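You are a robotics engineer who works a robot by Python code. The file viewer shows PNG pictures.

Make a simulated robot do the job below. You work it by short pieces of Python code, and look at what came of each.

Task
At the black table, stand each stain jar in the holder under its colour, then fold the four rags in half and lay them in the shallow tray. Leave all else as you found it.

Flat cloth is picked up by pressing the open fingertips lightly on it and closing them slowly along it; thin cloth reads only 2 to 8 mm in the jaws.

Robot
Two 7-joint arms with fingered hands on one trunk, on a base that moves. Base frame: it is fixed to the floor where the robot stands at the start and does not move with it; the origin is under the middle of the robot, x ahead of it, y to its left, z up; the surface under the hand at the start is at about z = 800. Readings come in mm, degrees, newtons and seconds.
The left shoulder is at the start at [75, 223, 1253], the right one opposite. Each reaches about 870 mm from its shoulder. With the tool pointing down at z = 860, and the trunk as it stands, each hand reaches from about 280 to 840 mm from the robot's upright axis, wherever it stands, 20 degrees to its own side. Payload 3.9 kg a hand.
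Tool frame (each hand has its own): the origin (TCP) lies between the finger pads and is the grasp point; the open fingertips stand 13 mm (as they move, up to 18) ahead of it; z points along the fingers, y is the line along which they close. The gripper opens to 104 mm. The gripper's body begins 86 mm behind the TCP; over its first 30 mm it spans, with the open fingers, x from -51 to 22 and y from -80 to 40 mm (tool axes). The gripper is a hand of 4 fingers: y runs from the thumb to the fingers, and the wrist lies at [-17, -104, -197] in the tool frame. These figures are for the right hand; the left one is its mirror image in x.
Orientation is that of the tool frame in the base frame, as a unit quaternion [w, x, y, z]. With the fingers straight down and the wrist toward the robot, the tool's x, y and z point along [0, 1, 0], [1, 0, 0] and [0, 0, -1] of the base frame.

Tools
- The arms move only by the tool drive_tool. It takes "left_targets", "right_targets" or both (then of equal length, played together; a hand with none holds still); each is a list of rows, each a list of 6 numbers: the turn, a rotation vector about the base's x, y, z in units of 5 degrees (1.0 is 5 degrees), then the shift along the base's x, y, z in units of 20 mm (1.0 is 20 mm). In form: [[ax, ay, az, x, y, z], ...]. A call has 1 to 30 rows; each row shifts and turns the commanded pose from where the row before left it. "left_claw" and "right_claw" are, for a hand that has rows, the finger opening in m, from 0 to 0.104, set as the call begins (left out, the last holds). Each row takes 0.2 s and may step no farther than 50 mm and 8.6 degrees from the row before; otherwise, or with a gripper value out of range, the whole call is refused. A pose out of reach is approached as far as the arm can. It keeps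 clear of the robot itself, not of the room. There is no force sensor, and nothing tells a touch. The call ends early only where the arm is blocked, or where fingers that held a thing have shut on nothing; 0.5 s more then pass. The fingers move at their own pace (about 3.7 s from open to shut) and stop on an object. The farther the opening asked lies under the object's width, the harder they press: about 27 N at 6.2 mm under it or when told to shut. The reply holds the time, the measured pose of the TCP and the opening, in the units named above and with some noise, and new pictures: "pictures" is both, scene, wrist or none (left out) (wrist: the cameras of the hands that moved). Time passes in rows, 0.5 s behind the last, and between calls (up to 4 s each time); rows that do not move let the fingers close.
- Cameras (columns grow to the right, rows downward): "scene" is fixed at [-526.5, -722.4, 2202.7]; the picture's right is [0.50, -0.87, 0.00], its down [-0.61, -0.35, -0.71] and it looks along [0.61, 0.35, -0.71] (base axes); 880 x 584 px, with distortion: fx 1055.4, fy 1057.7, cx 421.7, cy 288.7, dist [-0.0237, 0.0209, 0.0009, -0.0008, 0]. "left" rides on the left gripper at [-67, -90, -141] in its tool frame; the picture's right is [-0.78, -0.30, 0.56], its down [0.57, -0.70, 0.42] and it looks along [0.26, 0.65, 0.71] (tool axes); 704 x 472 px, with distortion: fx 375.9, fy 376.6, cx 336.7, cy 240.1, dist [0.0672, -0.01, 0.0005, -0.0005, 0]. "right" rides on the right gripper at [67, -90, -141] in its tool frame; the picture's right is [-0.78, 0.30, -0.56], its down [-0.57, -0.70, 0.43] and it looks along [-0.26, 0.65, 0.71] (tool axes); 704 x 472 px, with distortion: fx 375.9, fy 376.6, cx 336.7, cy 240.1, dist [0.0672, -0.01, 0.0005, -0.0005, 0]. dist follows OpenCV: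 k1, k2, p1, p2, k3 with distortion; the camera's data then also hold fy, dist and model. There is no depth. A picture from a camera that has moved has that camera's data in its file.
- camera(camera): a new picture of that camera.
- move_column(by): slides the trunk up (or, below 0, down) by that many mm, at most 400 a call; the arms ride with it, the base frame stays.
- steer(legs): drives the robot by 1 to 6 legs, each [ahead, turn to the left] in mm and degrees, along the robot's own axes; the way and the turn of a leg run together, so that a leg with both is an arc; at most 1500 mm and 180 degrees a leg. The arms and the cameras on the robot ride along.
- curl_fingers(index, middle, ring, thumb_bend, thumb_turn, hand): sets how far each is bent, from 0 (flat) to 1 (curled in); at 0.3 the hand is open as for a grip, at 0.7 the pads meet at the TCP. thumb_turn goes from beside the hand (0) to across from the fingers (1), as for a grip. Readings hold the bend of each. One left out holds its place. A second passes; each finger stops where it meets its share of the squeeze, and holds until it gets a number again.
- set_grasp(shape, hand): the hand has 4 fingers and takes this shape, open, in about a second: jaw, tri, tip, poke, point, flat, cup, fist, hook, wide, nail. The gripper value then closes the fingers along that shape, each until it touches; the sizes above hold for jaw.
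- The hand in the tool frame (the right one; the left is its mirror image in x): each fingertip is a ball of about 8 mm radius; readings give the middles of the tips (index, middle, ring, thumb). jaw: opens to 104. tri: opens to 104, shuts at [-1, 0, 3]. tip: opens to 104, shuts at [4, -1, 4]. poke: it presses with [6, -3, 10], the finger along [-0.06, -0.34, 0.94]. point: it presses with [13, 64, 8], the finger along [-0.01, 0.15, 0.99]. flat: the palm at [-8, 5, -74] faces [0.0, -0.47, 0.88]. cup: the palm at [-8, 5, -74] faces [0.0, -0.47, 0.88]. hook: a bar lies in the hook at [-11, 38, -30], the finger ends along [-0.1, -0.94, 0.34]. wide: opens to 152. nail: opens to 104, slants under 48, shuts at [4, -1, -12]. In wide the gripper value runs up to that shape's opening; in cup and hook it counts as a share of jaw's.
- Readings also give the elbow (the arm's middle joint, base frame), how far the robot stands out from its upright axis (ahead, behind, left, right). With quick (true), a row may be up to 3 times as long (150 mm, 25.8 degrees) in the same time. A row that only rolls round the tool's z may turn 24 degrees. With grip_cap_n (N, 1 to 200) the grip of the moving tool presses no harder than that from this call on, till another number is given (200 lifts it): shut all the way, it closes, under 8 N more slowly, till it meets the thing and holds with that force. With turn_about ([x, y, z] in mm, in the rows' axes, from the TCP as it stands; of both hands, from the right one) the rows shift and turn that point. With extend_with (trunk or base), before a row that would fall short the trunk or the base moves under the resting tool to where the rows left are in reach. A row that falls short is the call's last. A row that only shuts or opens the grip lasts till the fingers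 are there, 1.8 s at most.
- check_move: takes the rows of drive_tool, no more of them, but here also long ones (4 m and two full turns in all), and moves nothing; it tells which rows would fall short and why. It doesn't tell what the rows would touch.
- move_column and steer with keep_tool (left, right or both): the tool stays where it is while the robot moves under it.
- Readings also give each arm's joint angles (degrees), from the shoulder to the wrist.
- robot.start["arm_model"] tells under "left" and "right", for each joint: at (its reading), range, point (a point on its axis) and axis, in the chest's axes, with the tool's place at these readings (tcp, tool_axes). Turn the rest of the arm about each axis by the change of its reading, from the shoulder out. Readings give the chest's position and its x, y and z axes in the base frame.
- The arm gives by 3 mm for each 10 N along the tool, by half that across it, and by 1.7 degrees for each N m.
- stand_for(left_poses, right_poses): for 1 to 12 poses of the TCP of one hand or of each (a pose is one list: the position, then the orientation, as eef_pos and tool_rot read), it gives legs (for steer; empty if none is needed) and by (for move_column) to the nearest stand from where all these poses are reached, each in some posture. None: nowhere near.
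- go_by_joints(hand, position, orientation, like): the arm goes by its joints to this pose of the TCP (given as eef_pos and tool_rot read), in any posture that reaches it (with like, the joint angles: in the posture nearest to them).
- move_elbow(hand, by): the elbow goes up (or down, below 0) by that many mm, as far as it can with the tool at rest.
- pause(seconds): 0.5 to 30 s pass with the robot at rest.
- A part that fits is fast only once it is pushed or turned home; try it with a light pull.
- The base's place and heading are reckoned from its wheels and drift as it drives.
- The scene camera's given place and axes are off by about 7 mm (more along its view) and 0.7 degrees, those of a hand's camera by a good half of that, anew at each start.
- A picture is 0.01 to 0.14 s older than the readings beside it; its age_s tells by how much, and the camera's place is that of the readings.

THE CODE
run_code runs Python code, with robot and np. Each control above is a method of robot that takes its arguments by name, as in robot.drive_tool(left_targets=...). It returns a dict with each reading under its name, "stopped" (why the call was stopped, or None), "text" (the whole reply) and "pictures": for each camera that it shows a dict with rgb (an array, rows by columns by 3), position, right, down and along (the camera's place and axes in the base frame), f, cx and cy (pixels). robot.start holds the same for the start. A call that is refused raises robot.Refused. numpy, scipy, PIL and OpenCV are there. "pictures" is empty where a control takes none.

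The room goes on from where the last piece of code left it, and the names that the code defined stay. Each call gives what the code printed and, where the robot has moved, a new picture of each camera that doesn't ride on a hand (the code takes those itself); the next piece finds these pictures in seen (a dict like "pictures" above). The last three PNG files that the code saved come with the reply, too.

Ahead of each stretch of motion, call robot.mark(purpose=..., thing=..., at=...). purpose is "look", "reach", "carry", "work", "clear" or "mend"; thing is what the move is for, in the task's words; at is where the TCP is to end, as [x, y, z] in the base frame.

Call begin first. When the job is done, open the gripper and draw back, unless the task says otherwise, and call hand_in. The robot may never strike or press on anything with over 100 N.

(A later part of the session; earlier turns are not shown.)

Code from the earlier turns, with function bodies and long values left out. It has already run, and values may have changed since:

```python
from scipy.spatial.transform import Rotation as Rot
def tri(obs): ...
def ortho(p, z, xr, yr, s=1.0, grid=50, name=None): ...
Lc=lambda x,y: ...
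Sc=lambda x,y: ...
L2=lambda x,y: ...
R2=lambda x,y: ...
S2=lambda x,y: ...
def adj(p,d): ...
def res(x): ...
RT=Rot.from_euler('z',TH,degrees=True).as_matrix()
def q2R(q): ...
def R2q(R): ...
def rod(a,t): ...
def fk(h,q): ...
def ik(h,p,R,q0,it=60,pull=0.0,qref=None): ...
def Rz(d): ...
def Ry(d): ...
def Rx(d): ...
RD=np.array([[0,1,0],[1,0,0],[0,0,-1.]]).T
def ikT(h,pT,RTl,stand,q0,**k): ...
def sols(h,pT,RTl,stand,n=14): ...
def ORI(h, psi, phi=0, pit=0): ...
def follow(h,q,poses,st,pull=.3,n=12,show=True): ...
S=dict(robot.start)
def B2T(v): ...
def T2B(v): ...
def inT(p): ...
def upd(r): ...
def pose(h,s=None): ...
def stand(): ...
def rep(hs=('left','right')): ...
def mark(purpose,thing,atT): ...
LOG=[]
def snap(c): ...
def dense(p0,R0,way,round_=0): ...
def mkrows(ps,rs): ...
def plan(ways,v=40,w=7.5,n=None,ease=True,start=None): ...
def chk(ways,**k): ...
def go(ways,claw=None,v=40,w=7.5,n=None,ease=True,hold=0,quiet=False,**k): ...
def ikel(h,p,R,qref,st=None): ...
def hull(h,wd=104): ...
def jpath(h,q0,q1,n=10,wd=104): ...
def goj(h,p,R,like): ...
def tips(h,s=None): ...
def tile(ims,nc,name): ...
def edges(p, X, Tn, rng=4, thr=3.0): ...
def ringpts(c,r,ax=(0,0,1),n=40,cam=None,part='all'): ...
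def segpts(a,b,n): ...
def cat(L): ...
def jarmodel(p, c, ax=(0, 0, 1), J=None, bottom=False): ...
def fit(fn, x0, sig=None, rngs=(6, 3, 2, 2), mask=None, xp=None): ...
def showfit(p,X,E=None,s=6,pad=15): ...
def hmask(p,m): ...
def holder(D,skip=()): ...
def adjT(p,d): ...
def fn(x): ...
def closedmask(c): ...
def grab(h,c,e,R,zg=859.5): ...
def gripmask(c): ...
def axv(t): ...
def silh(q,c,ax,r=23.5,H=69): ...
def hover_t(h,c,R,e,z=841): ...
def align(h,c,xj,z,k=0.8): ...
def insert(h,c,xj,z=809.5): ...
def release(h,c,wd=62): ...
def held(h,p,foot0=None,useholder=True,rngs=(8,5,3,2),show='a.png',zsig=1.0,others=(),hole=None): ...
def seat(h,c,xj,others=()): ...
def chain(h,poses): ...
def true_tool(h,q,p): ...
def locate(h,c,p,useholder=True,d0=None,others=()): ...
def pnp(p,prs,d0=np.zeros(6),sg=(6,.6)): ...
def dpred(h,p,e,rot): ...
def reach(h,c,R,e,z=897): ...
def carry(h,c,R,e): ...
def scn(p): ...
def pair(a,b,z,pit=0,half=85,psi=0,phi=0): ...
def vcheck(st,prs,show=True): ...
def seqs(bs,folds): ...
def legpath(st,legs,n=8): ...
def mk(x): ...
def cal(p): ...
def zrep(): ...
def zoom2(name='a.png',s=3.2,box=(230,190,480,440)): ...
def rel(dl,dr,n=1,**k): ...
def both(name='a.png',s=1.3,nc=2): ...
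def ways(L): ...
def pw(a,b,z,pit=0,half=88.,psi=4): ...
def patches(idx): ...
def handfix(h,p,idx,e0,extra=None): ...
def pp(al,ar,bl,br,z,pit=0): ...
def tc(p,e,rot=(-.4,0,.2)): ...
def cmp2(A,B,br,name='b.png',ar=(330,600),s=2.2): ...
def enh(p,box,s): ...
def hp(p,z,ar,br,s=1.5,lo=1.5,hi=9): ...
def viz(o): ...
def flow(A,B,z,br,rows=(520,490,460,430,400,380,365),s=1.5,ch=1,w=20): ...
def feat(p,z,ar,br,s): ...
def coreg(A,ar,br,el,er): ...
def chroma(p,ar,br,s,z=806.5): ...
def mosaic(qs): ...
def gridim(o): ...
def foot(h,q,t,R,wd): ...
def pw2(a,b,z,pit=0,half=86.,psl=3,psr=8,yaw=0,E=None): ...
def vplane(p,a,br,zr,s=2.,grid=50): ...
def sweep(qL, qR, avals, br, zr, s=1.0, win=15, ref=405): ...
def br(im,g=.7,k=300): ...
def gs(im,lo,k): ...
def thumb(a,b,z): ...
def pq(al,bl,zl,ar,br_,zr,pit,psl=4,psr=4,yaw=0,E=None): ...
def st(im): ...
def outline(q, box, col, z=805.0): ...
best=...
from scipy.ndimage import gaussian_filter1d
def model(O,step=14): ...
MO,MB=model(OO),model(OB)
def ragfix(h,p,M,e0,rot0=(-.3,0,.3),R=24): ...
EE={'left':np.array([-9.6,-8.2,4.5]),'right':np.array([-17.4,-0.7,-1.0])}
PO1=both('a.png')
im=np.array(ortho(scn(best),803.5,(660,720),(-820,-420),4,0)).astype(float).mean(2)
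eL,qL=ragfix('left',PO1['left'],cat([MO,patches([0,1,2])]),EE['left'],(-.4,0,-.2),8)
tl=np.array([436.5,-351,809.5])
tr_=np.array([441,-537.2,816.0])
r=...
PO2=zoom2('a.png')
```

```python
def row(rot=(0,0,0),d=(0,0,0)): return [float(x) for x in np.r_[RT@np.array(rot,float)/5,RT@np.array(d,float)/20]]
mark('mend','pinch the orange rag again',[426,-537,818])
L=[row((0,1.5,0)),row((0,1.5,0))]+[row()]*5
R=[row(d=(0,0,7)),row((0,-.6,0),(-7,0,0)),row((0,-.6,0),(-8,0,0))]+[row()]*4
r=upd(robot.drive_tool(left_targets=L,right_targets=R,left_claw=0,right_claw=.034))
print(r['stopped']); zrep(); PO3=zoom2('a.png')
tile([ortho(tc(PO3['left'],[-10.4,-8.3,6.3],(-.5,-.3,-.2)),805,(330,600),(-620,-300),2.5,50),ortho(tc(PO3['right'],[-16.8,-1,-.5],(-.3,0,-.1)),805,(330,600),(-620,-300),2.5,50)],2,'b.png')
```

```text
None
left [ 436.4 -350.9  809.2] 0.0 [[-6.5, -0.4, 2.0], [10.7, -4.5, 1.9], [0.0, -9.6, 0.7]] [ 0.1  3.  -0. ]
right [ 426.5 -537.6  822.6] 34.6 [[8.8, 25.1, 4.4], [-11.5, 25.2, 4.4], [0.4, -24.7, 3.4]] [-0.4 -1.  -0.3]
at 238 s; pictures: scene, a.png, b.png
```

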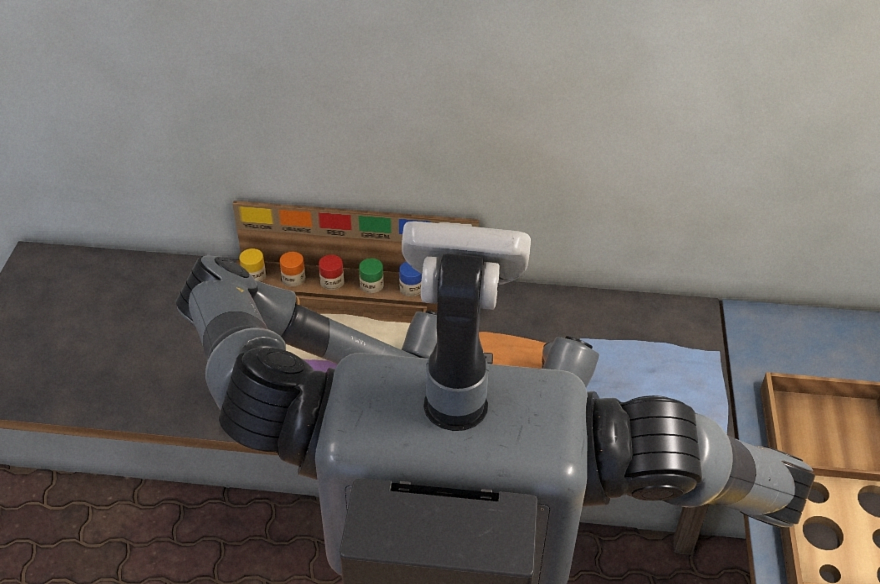

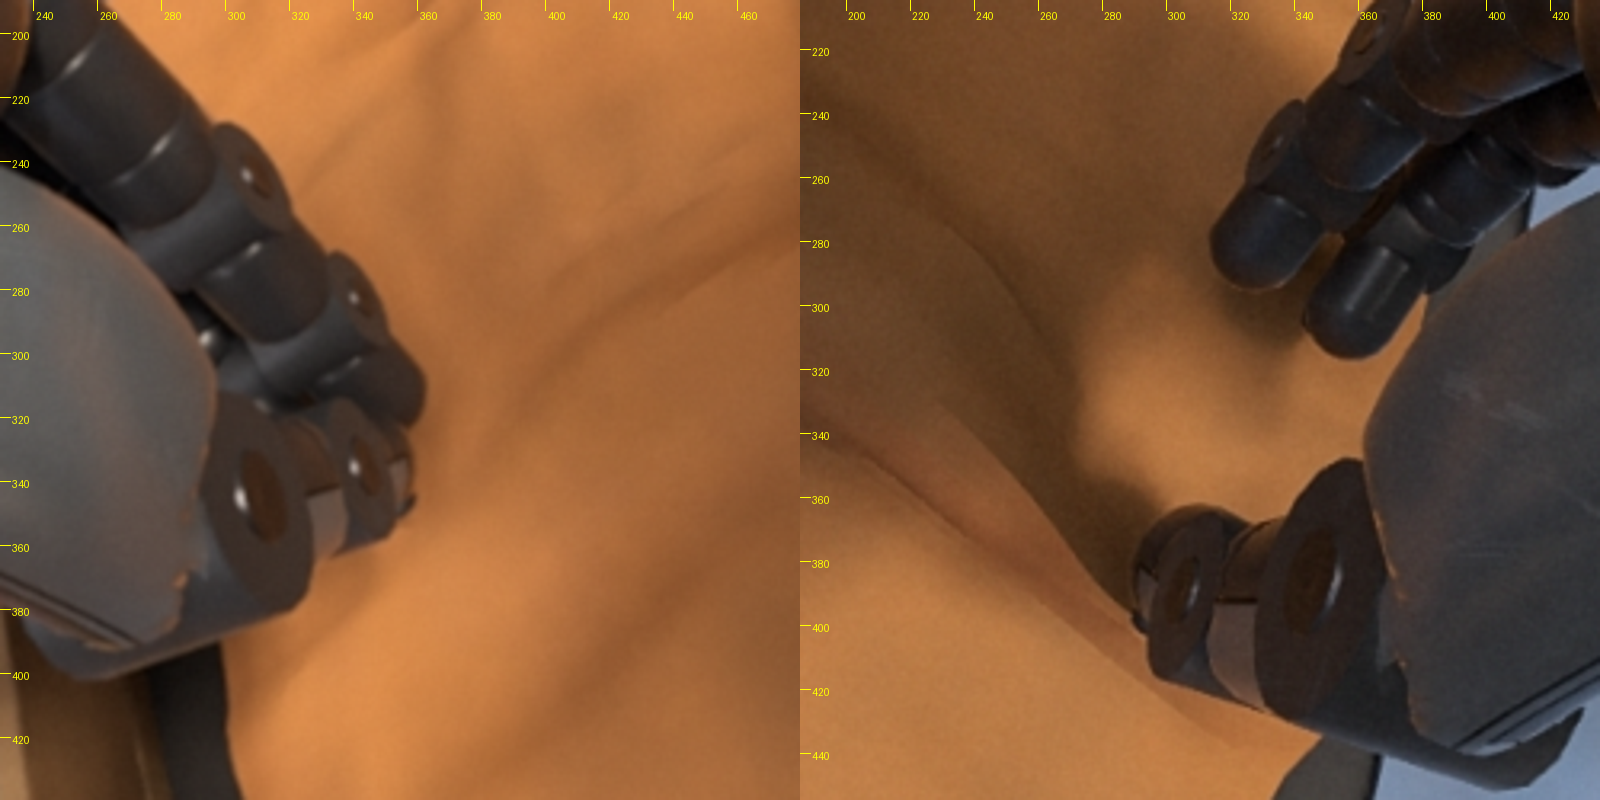

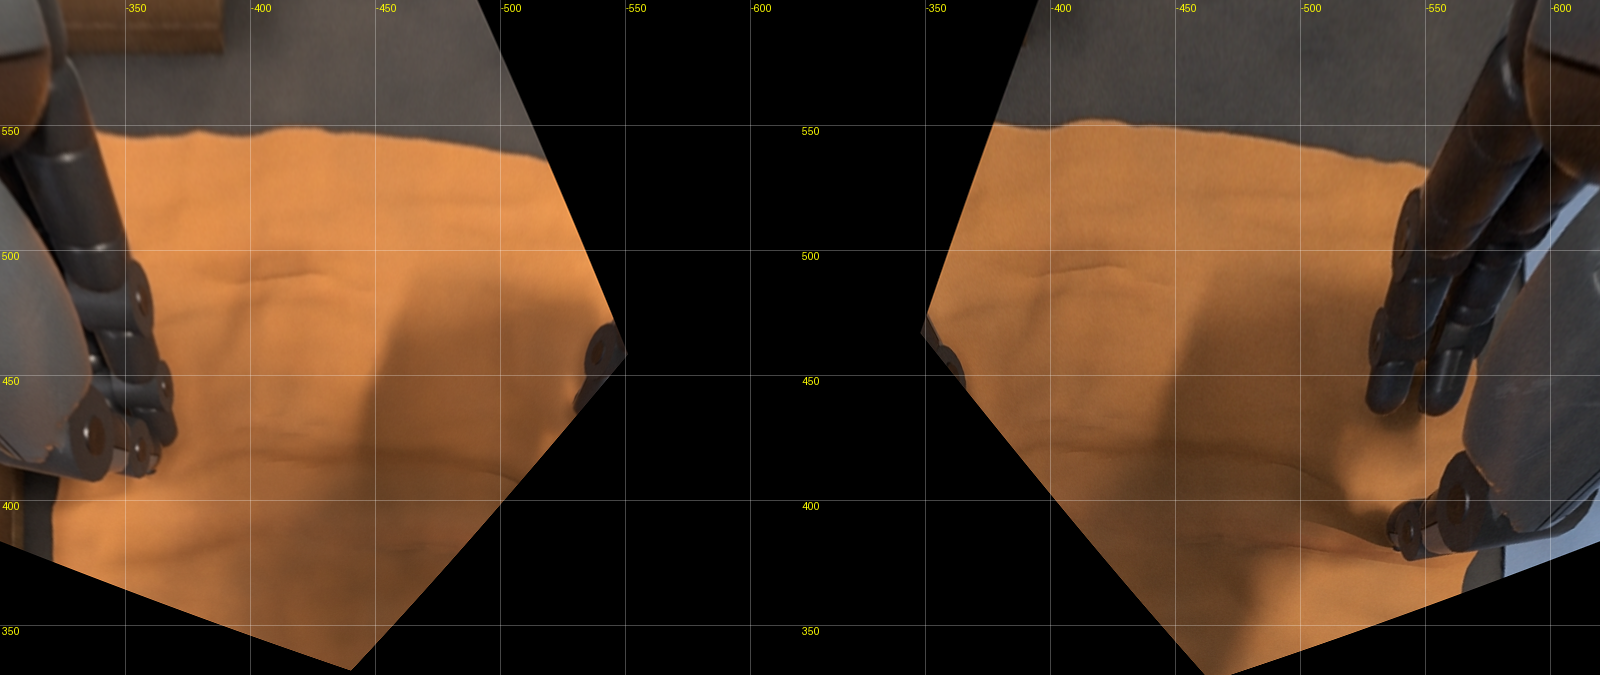

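```python
Z=[]
for i in range(8):
    r=upd(robot.camera(camera='scene')); Z.append([*pose('left')[0],*pose('right')[0],*np.degrees(Rot.from_matrix(pose('left')[1]@RD.T).as_rotvec()),S['time']])
np.set_printoptions(precision=2,suppress=True); print(np.array(Z))
seen_=set()
for p in LOG:
    s_=p['S']
    for h in ['left','right']:
        if s_.get(h+'_shape')!='tri': continue
        k=(h,str(s_[h+'_fingertips']))
        if k in seen_: continue
        seen_.add(k); ps,Rr=pose(h,s_)
        print(p['id'],round(s_['time'],1),h[0],np.round(ps,1),'w',s_[h+'_width'],[s_[h+'_fingertips'][i] for i in (0,1,3)],np.round(np.degrees(Rot.from_matrix(Rr@RD.T).as_rotvec()),1))
np.set_printoptions(precision=1)
```

```text
[-0.2, -28.9, 3.6]] [-13.7  -7.2  54.5]
19 47.2 r [ 626.5 -199.4  898.7] w 33.7 [[9.9, 23.5, 3.7], [-10.9, 23.0, 4.0], [-0.2, -28.9, 3.6]] [-12.7  -9.7  73.7]
21 49.2 r [ 627.5 -197.1  871. ] w 33.7 [[9.9, 23.5, 3.7], [-10.9, 23.0, 4.0], [1.5, -28.9, 3.6]] [-12.4  -9.2  73.8]
22 54.4 r [ 596.5 -749.9  900.7] w 62.0 [[9.6, 37.9, 4.5], [-10.7, 38.2, 3.9], [0.3, -38.6, 2.8]] [-14.8   2.2 -14.8]
23 57.9 r [ 598.6 -752.4  860.8] w 34.9 [[8.9, 23.9, 4.0], [-11.0, 23.2, 3.7], [0.0, -30.5, 2.6]] [-14.9   1.8 -14.8]
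24 62.6 r [ 629.1 -119.3  900. ] w 34.0 [[8.9, 23.9, 4.0], [-11.0, 23.2, 3.7], [0.0, -30.5, 2.6]] [-12.9  -9.5  73.5]
27 69.4 r [ 606.7 -585.5  899. ] w 60.1 [[10.1, 38.5, 4.1], [-10.8, 37.7, 3.9], [-0.2, -38.5, 2.9]] [-14.3  -3.9  29.9]
28 72.7 r [ 610.4 -584.3  862.3] w 35.3 [[9.3, 23.0, 4.3], [-11.4, 22.7, 4.9], [-0.1, -30.1, 3.3]] [-15.   -4.2  29.8]
29 76.8 r [627.2 -45.3 900.5] w 34.9 [[9.3, 23.0, 4.3], [-11.4, 22.7, 4.9], [-0.1, -30.1, 3.3]] [-12.8  -9.3  73.6]
32 84.6 r [ 603.6 -671.9  899.6] w 59.9 [[10.2, 38.0, 4.1], [-10.9, 37.5, 4.1], [0.4, -38.6, 3.1]] [-14.8  -1.8  15. ]
33 87.9 r [ 608.  -670.1  861.3] w 36.4 [[8.7, 25.4, 4.1], [-11.2, 25.1, 3.5], [-0.4, -27.4, 2.9]] [-14.8  -1.8  15. ]
34 92.8 r [626.5  29.1 900.7] w 36.4 [[8.7, 25.4, 4.1], [-11.2, 25.1, 3.5], [-0.4, -27.4, 2.9]] [-13.  -10.1  73.3]
36 95.3 r [625.4  28.6 870.4] w 34.9 [[8.7, 25.4, 4.1], [-11.2, 25.1, 3.5], [-1.5, -28.6, 3.7]] [-12.   -9.3  73.3]
38 101.8 r [584.4 -66.2 954.8] w 53.9 [[9.4, 34.1, 4.4], [-10.5, 34.0, 3.9], [-0.4, -36.2, 3.9]] [-5.   0.4  0.1]
46 110.9 r [421.3 301.7 815.5] w 53.8 [[9.4, 34.1, 4.4], [-10.5, 34.9, 3.3], [-0.4, -36.2, 3.9]] [-0.1 -0.1 -0.1]
48 113.8 l [417.2 480.5 809. ] w 4.8 [[-7.0, 2.0, 3.5], [10.6, -0.1, 1.8], [-2.4, -14.3, 1.4]] [ 0.  -0.3 -0. ]
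48 113.8 r [421.1 301.4 813.9] w 8.3 [[7.8, 10.2, 2.2], [-10.5, 0.6, 2.8], [2.1, -7.8, 0.7]] [-0.1 -0.1 -0.1]
50 115.5 l [416.8 481.  858. ] w 0.0 [[-7.6, -0.3, 3.2], [10.9, -2.0, 2.6], [-0.3, -15.1, 2.8]] [ 0.1 -0.1  0.1]
50 115.5 r [421.3 302.2 863.2] w 2.1 [[8.1, 8.8, 2.0], [-10.9, 0.3, 4.3], [1.3, -5.9, 1.0]] [-0.1 -0.1 -0. ]
60 132.0 l [384.  -54.2 889.2] w 53.1 [[-10.0, 33.7, 3.9], [10.6, 35.0, 4.0], [0.5, -36.3, 2.6]] [  0.3 -18.3  -3.6]
60 132.0 r [ 388.1 -237.6  895.5] w 51.7 [[10.1, 33.7, 3.9], [-11.0, 35.2, 4.1], [0.4, -35.6, 3.1]] [ -0.7 -18.3   4. ]
62 134.8 l [428.2 220.6 857.2] w 48.3 [[-9.6, 32.1, 3.8], [10.8, 31.8, 3.4], [-0.4, -32.6, 2.6]] [ 0.3 -0.2 -0.3]
62 134.8 r [425.7  38.8 863.4] w 48.9 [[9.7, 31.6, 3.7], [-10.5, 33.2, 4.0], [-0.1, -33.2, 2.7]] [ 0.1 -0.1 -0. ]
65 136.5 l [430.3 216.4 810.6] w 48.2 [[-10.8, 30.6, 4.1], [11.4, 32.0, 2.2], [-0.4, -32.6, 2.6]] [-0.1  0.5  0.1]
67 139.0 l [430.6 216.  811.1] w 6.9 [[-7.6, 11.5, 4.0], [11.4, 26.5, 3.7], [-0.1, -7.0, 4.3]] [-0.1  0.4 -0. ]
67 139.0 r [430.8  31.6 816.7] w 8.5 [[9.2, 27.9, 4.3], [-10.8, 4.0, 6.0], [0.3, -10.4, 2.9]] [ 0.1  0.1 -0. ]
69 141.9 l [430.  216.6 810.2] w 55.0 [[-9.6, 35.4, 4.1], [10.3, 35.9, 4.4], [0.6, -37.2, 3.3]] [-0.2  0.   0. ]
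69 141.9 r [429.9  32.6 816.2] w 56.3 [[10.7, 36.5, 3.7], [-10.4, 36.8, 3.9], [-0.1, -36.5, 3.1]] [-0.  -0.2 -0. ]
71 145.8 l [431.2 216.1 811.8] w 0.0 [[-7.0, 3.0, 3.9], [10.8, 10.9, 4.8], [1.4, -6.7, 4.0]] [ 0.  -0.3 -0. ]
71 145.8 r [429.5  32.5 814.7] w 9.2 [[7.9, 16.5, 2.0], [-11.3, 8.4, 2.2], [1.8, 4.3, -2.3]] [ 0.   0.2 -0. ]
73 149.3 l [431.4 215.7 810. ] w 88.2 [[-12.6, 52.0, 3.9], [11.0, 50.9, 4.1], [0.2, -52.2, 3.8]] [-0.  -0.4 -0. ]
73 149.3 r [430.1  32.6 815.5] w 69.9 [[10.7, 40.9, 4.8], [-10.8, 47.3, 3.1], [-0.7, -41.5, 3.1]] [-0.  -0.2  0.1]
75 150.4 l [411.3 217.7 865.5] w 61.5 [[-9.8, 36.3, 4.1], [11.0, 35.6, 3.1], [1.0, -39.1, 2.8]] [-0.1  0.4  0.1]
75 150.4 r [414.6  29.7 872. ] w 47.9 [[9.4, 35.1, 3.9], [-10.7, 35.1, 3.7], [-0.2, -34.7, 3.4]] [ 0.  0. -0.]
77 152.4 l [479.2 201.9 841.1] w 32.2 [[-8.6, 24.4, 4.1], [11.2, 23.4, 3.8], [0.5, -23.9, 1.3]] [ -0.1  -0.1 -15.9]
77 152.4 r [428.5  35.6 846.6] w 31.1 [[8.8, 25.1, 4.2], [-10.8, 24.5, 4.6], [0.0, -25.2, 2.8]] [  0.3  -0.1 -10.1]
82 153.9 r [429.6  36.  816.4] w 31.5 [[8.8, 25.1, 4.2], [-10.8, 24.5, 4.6], [-0.7, -25.8, 3.0]] [ -0.4  -0.1 -10.1]
84 156.0 l [482.  200.6 809.8] w 0.0 [[-7.2, 6.4, 4.9], [11.1, 4.3, 3.6], [-0.3, -9.6, 4.7]] [  0.2  -0.  -15.9]
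84 156.0 r [429.   35.3 817.4] w 0.0 [[7.0, 7.1, 3.7], [-11.0, 5.6, 5.0], [0.2, -8.1, 3.7]] [-0.4  0.2 -9.6]
86 157.6 l [481.  201.2 869.8] w 0.0 [[-7.1, 4.7, 4.6], [10.7, 2.9, 4.0], [-0.3, -9.6, 4.7]] [  0.1   0.2 -16.5]
86 157.6 r [429.2  35.4 876.7] w 0.0 [[6.9, 6.8, 3.0], [-11.4, 3.3, 5.2], [0.6, -8.3, 3.4]] [-0.4  0.3 -9.6]
88 161.3 l [407.2 -70.7 996.2] w 0.0 [[-7.1, 4.7, 4.6], [10.7, 2.9, 4.0], [0.7, -9.6, 4.1]] [  0.5 -13.2  -2.8]
106 182.4 r [ 340.2 -253.8  837.3] w 0.0 [[6.9, 6.8, 3.0], [-11.4, 3.3, 5.2], [-0.1, -8.3, 4.0]] [ -1.2 -23.8   7.9]
109 185.3 l [317.4 -64.4 931.2] w 60.1 [[-10.2, 38.3, 4.3], [11.1, 38.9, 4.2], [-0.5, -40.3, 2.9]] [  0.3 -10.   -4.1]
109 185.3 r [ 320.4 -259.4  936.9] w 63.0 [[10.6, 37.9, 3.7], [-10.9, 39.1, 3.7], [0.2, -39.1, 1.9]] [ -0.6 -10.1   4.1]
112 188.6 l [418.1 -45.1 828.8] w 60.1 [[-10.2, 38.3, 4.3], [11.1, 38.9, 4.2], [0.7, -39.8, 1.9]] [  0.8 -16.2  -3.6]
114 190.0 l [444.5 -54.9 828.9] w 62.9 [[-10.2, 38.3, 4.3], [11.1, 38.9, 4.2], [-0.3, -40.2, 2.7]] [  0.3 -15.9  -4.1]
116 193.7 l [336.9 -64.6 920.6] w 60.9 [[-10.2, 38.3, 4.3], [11.1, 38.9, 4.2], [-0.4, -40.4, 2.8]] [ 0.1 -8.3 -4.2]
120 197.2 l [422.9 -36.1 830.1] w 60.1 [[-10.2, 38.3, 4.3], [11.1, 38.9, 4.2], [0.9, -39.2, 2.3]] [ 17.9 -20.2  -6.2]
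122 198.6 l [435.3 -36.7 830.3] w 62.4 [[-10.2, 38.3, 4.3], [11.1, 38.9, 4.2], [0.9, -40.9, 2.4]] [ 17.8 -19.7  -6.9]
124 199.9 l [456.8 -36.9 830.8] w 61.5 [[-10.2, 38.3, 4.3], [11.1, 38.9, 4.2], [-1.7, -39.0, 3.3]] [ 17.9 -19.9  -6.9]
127 203.3 l [335.4 -67.8 877.9] w 27.7 [[-9.0, 21.5, 3.9], [10.9, 21.8, 3.3], [-0.3, -22.2, 2.9]] [ 0.3 -3.9 -4.2]
127 203.3 r [ 331.2 -252.2  887.4] w 28.8 [[9.8, 21.1, 4.0], [-11.0, 22.3, 4.2], [-0.5, -22.7, 3.2]] [ 0.1 -4.1  4.1]
129 205.1 l [323.  -64.3 818.7] w 27.6 [[-9.0, 21.5, 3.9], [10.9, 21.8, 3.3], [0.4, -21.3, 2.2]] [-0.1 -5.9 -5.9]
131 207.0 l [324.3 -63.2 819.2] w 0.0 [[-7.5, 4.8, 5.0], [10.8, 5.5, 5.3], [-0.1, -10.1, 4.0]] [ 0.1 -6.  -5.9]
131 207.0 r [ 317.5 -242.2  823.6] w 0.0 [[7.5, 3.9, 4.4], [-11.8, 4.9, 5.2], [-1.1, -11.0, 3.4]] [-0.2 -5.8  2.1]
133 208.1 l [333.2 -63.  837.7] w 0.0 [[-6.5, 4.0, 5.0], [10.8, 3.6, 3.5], [0.3, -8.3, 4.0]] [ 0.2 -5.9 -5.9]
133 208.1 r [ 328.3 -242.9  843.2] w 0.0 [[6.3, 4.0, 3.5], [-11.2, 2.6, 4.7], [-0.5, -9.9, 3.4]] [-0.2 -5.8  2.1]
140 212.2 l [399.7 -68.3 858.7] w 0.0 [[-6.7, 4.2, 3.6], [10.8, 3.0, 4.3], [0.3, -8.3, 4.0]] [ -0.2 -17.1  -8.9]
140 212.2 r [ 383.  -246.3  870.3] w 0.0 [[6.3, 4.0, 3.5], [-11.2, 2.6, 4.7], [-0.9, -10.2, 3.1]] [ -1.4 -17.2  -1.3]
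143 214.1 l [344.5 -64.7 830.2] w 0.0 [[-6.7, 4.2, 3.6], [10.8, 3.0, 4.3], [1.0, -7.8, 4.7]] [ -0.3 -19.1  -9. ]
143 214.1 r [ 321.7 -244.8  837.4] w 0.0 [[7.1, 2.6, 4.2], [-11.2, 2.6, 4.7], [-0.9, -10.2, 3.1]] [ -1.3 -18.5  -0.8]
146 217.0 l [330.1 -63.5 930.6] w 59.4 [[-9.5, 37.9, 4.1], [11.3, 38.5, 4.7], [0.2, -38.9, 2.4]] [ 0.3 -7.7 -3.9]
146 217.0 r [ 333.7 -258.5  936.9] w 59.6 [[10.2, 38.0, 3.9], [-11.1, 38.2, 4.4], [-0.1, -38.5, 2.4]] [ 0.2 -8.   3.9]
149 223.4 l [   3.2 -345.1  929.4] w 50.3 [[-10.3, 32.3, 3.6], [11.1, 33.0, 4.1], [-0.4, -33.8, 3.0]] [ -2.9  -3.6 -90.3]
149 223.4 r [-180.7 -349.7  930.3] w 49.6 [[10.7, 33.3, 4.1], [-11.0, 33.4, 4.3], [0.7, -33.4, 3.1]] [ -3.5  -3.2 -86.3]
155 236.1 l [ 437.9 -351.1  811.1] w 12.5 [[-7.7, 5.2, 3.5], [11.3, 3.7, 4.5], [0.2, -27.2, 2.7]] [ 0.  -0.3  0.1]
155 236.1 r [ 441.2 -537.5  815.7] w 0.0 [[7.3, 3.9, 5.0], [-11.1, 1.5, 4.2], [-1.1, -5.4, 2.6]] [-0.4  0.3  0.1]
157 238.0 l [ 436.4 -350.9  809.2] w 0.0 [[-6.5, -0.4, 2.0], [10.7, -4.5, 1.9], [0.0, -9.6, 0.7]] [ 0.1  3.  -0. ]
157 238.0 r [ 426.5 -537.6  822.6] w 34.6 [[8.8, 25.1, 4.4], [-11.5, 25.2, 4.4], [0.4, -24.7, 3.4]] [-0.4 -1.  -0.3]
at 238 s; pictures: none, as the robot has not moved
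```

```python
EE={'left':np.array([-10.2,-8.3,6.3]),'right':np.array([-16.8,-1,-.5])}
mark('mend','pinch the orange rag again',[420,-537,850])
r=rel((0,0,12),(0,0,12),n=1)
G=pq(416,-359,850,403,-538,850,0,0,0)
go(ways([G]),claw={'left':54,'right':58},v=14,hold=3,quiet=True); zrep()
PO4=both('a.png')
eL,qL=ragfix('left',PO4['left'],patches([0,1,2]),EE['left'],(-.5,-.3,-.2),4)
qR=tc(PO4['right'],EE['right'],(-.3,0,-.1))
tile([gs(ortho(qL,806,(280,600),(-600,-300),2.9,50),30,1.4),gs(ortho(qR,806,(280,600),(-600,-300),2.9,50),30,1.4)],2,'b.png')
```

```text
left [ 426.1 -350.4  844.4] 52.2 [[-10.7, 33.8, 4.7], [11.4, 34.4, 3.9], [0.3, -36.2, 2.9]] [ 0.   0.  -0.3]
right [ 420.4 -537.   850.3] 55.6 [[10.5, 35.5, 4.0], [-10.5, 37.3, 3.5], [0.1, -38.6, 2.8]] [0.  0.  0.3]
left [-9.23, -9.28, 6.66, -0.53, -0.35, 0.05] (84, 0.1) true [ 417.7 -359.5  851.5] e [-8.3 -9.1  7.1]
at 240 s; pictures: scene, a.png, b.png
```

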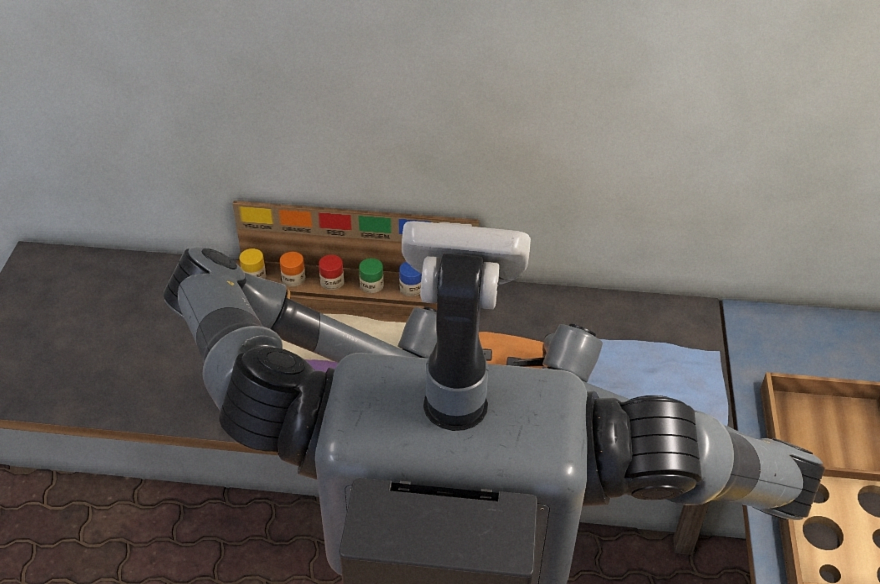

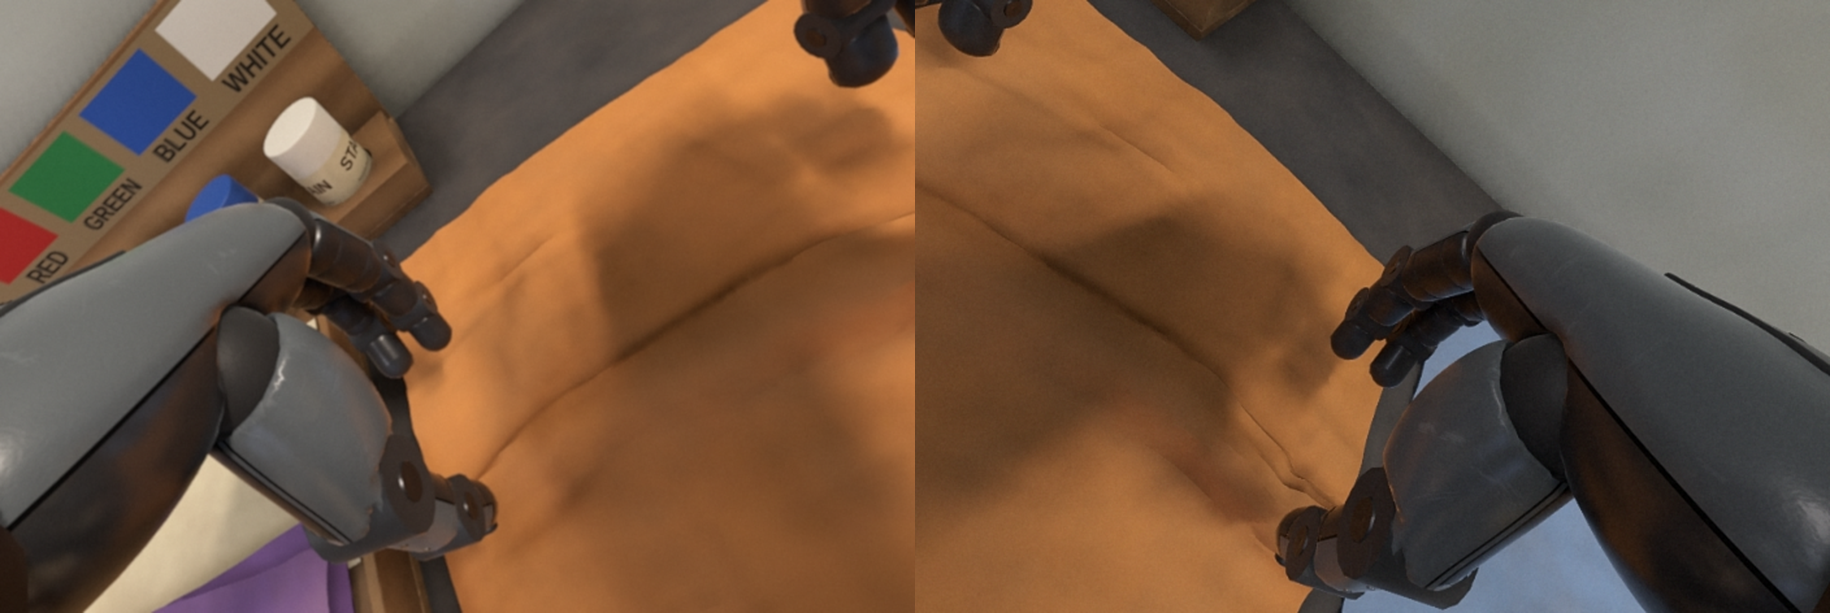

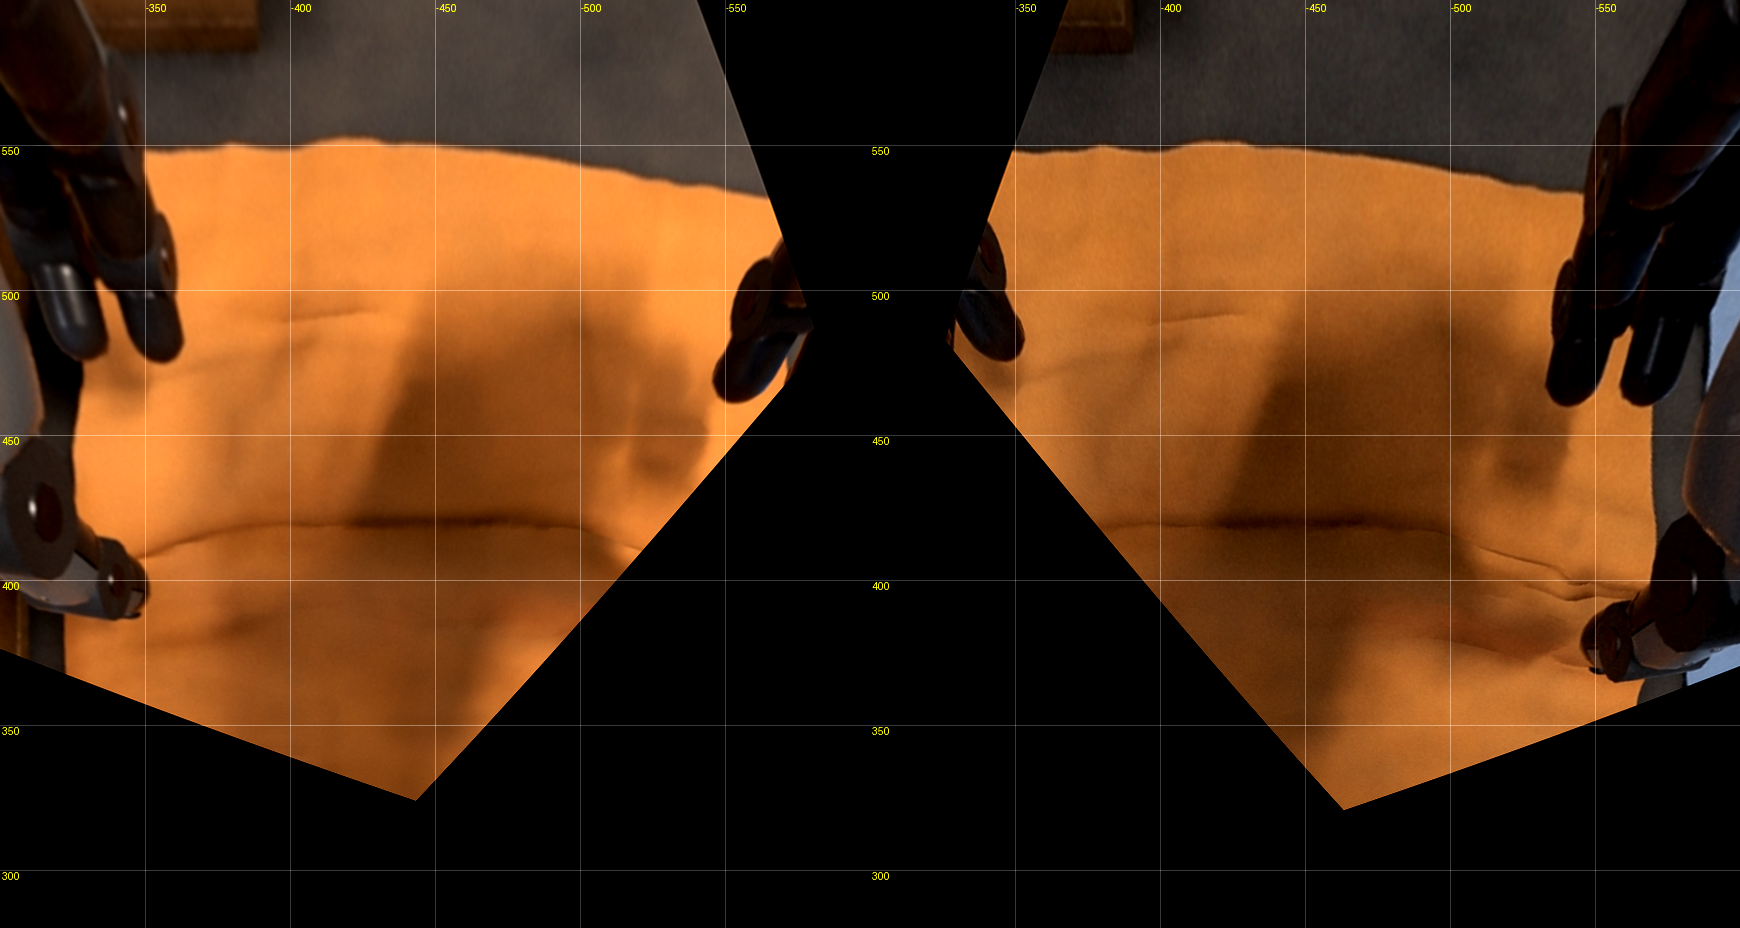

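```python
RLo=Ry(0.9)@RD; RRo=Ry(-0.3)@RD
tl=np.array([418+9.3,-359+8.6,808.8]); tr_=np.array([403.5+16.8,-537,814.3])
go({'left':[(tl+[0,0,10],RLo),(tl,RLo)],'right':[(tr_+[0,0,10],RRo),(tr_,RRo)]},v=10,quiet=True); zrep()
mark('work','pinch the orange rag at its middle line',tr_)
r=upd(robot.drive_tool(left_targets=[row()]*11,right_targets=[row()]*11,left_claw=0,right_claw=0,grip_cap_n=200))
print(r['stopped']); zrep(); PO5=zoom2('a.png')
tile([ortho(tc(PO5['left'],[-9.3,-8.6,6.3],(-.5,-.3,-.1)),805,(330,600),(-620,-300),2.5,50),ortho(tc(PO5['right'],[-16.8,-1,-.5],(-.3,0,-.1)),805,(330,600),(-620,-300),2.5,50)],2,'b.png')
```

```text
left [ 427.6 -351.4  810.7] 52.2 [[-10.7, 33.8, 4.7], [11.4, 34.4, 3.9], [0.3, -36.2, 2.9]] [-0.1  0.8  0.1]
right [ 420.7 -536.7  815.2] 55.6 [[10.5, 35.5, 4.0], [-10.5, 37.3, 3.5], [0.1, -38.6, 2.8]] [ 0.1 -0.6 -0.3]
STOPPED: stopped in row 1 (left hand): the held thing left the tool; the commanded pose is now the measured one
stopped in row 1 (left hand): the held thing left the tool; the commanded pose is now the measured one
left [ 428.7 -350.7  811.4] 0.0 [[-6.5, 9.3, 5.2], [11.0, 11.8, 4.1], [1.4, -2.2, 3.9]] [-0.3  0.6  0.4]
right [ 419.2 -536.1  815.7] 0.0 [[7.0, 1.7, 2.6], [-11.1, -1.6, 2.7], [-1.1, -12.6, 1.5]] [ 0.1 -0.4 -0.3]
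at 246 s; pictures: scene, a.png, b.png
```

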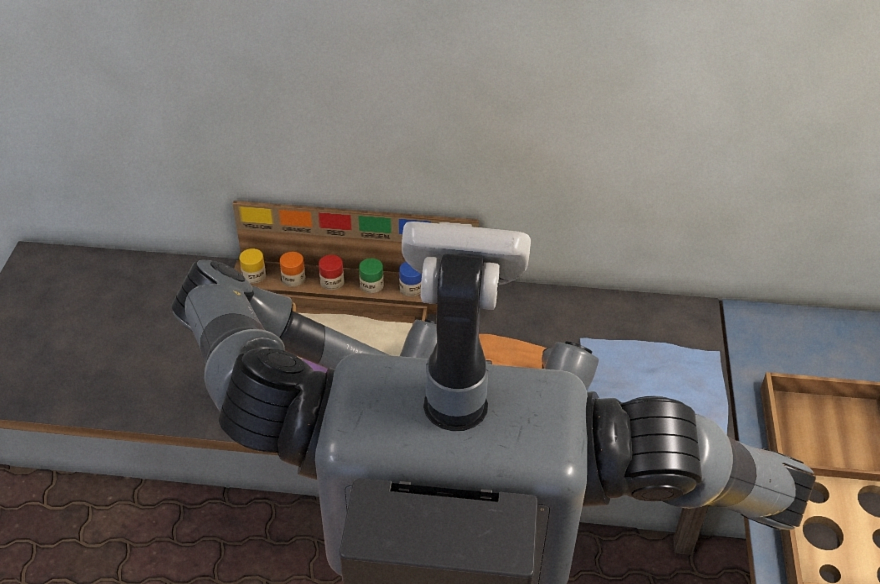

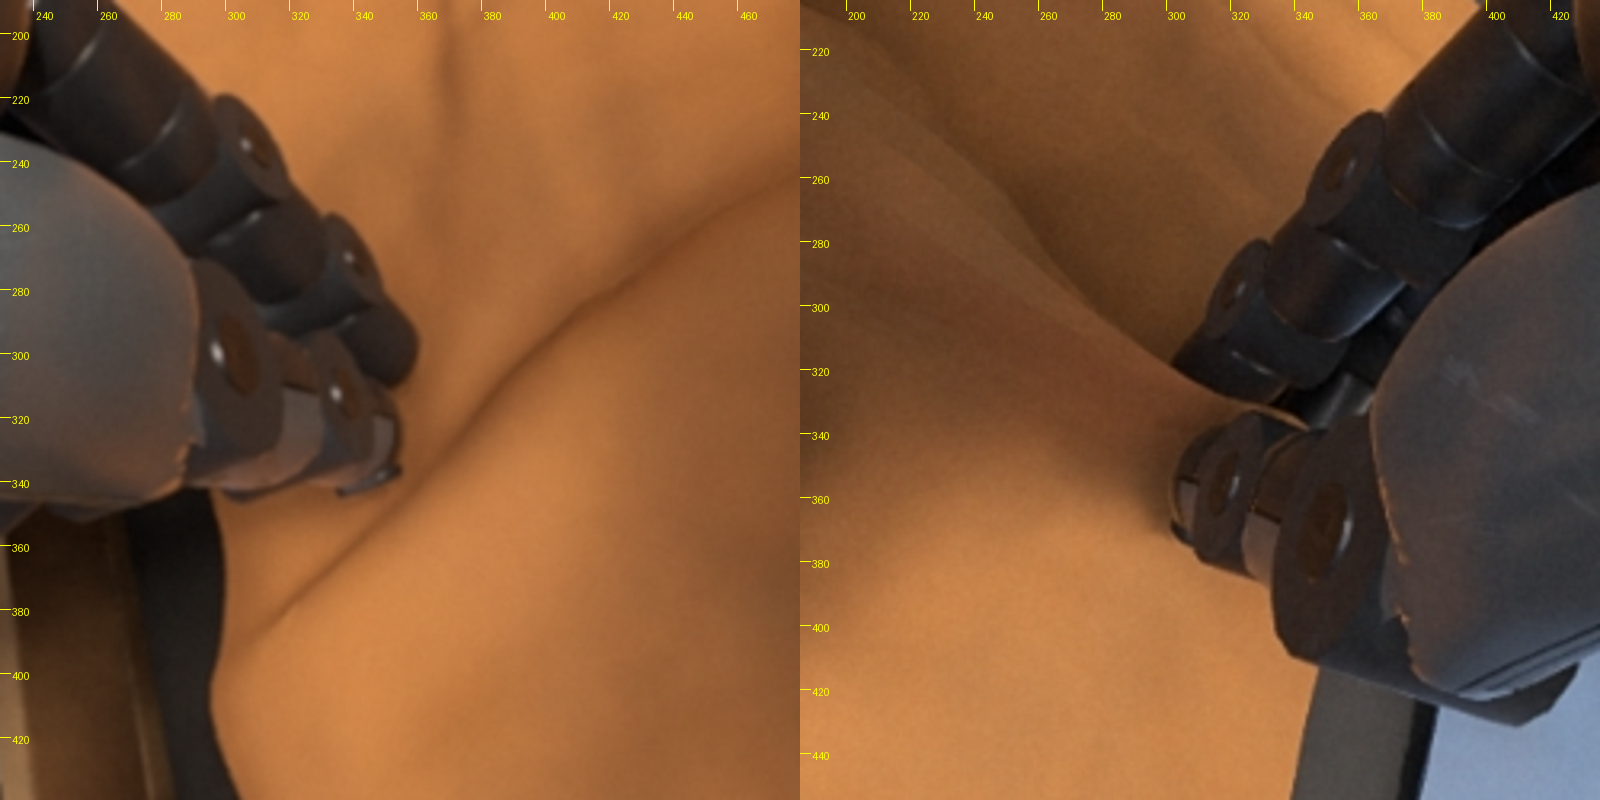

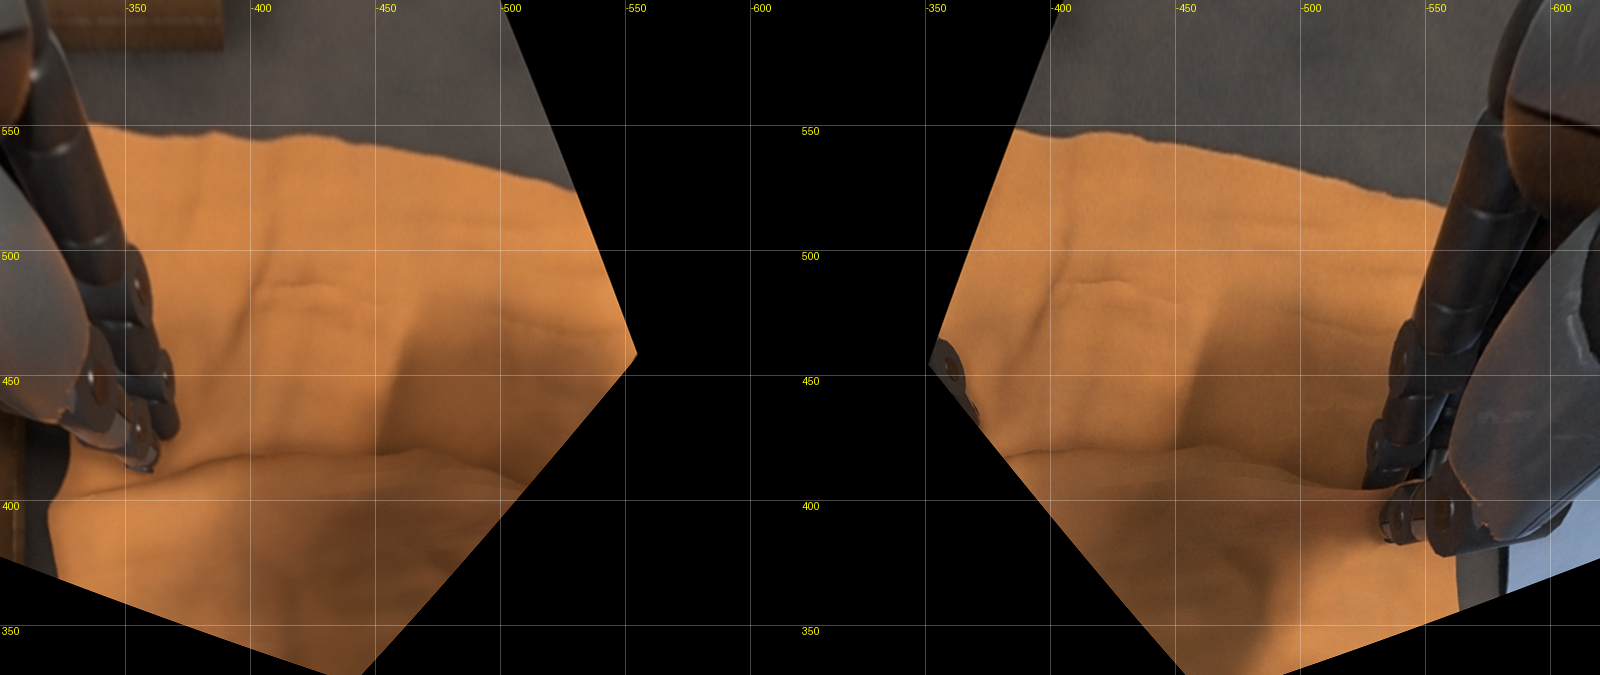

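```python
mark('mend','pinch the orange rag again',[427,-350,838])
r=rel((0,0,14),(0,0,12),n=1)
go({'left':[(np.array([423,-350.4,840]),Ry(.45)@RD)],'right':[(np.array([421,-537,850]),RD)]},claw={'left':80},v=10,hold=8,quiet=True); zrep()
PO6=both('a.png')
eL,qL=ragfix('left',PO6['left'],patches([0,1,2]),EE['left'],(-.5,-.3,-.2),4)
qR=tc(PO6['right'],EE['right'],(-.3,0,-.1))
tile([gs(ortho(qL,806,(300,600),(-600,-300),2.9,50),30,1.4),gs(ortho(qR,806,(300,600),(-600,-300),2.9,50),30,1.4)],2,'b.png')
```

```text
left [ 423.8 -351.4  840.1] 77.6 [[-10.4, 47.6, 4.0], [10.6, 48.3, 4.0], [1.6, -48.6, 3.0]] [-0.2  0.7 -0.3]
right [ 421.  -536.7  849.4] 0.0 [[7.0, 1.7, 2.6], [-11.1, -1.6, 2.7], [-1.1, -12.6, 1.5]] [ 0.   0.2 -0.3]
left [-9.45, -8.89, 6.76, -0.55, -0.35, 0.0] (79, 0.09) true [ 415.3 -360.3  847.3] e [-8.5 -8.9  7.2]
at 249 s; pictures: scene, a.png, b.png
```

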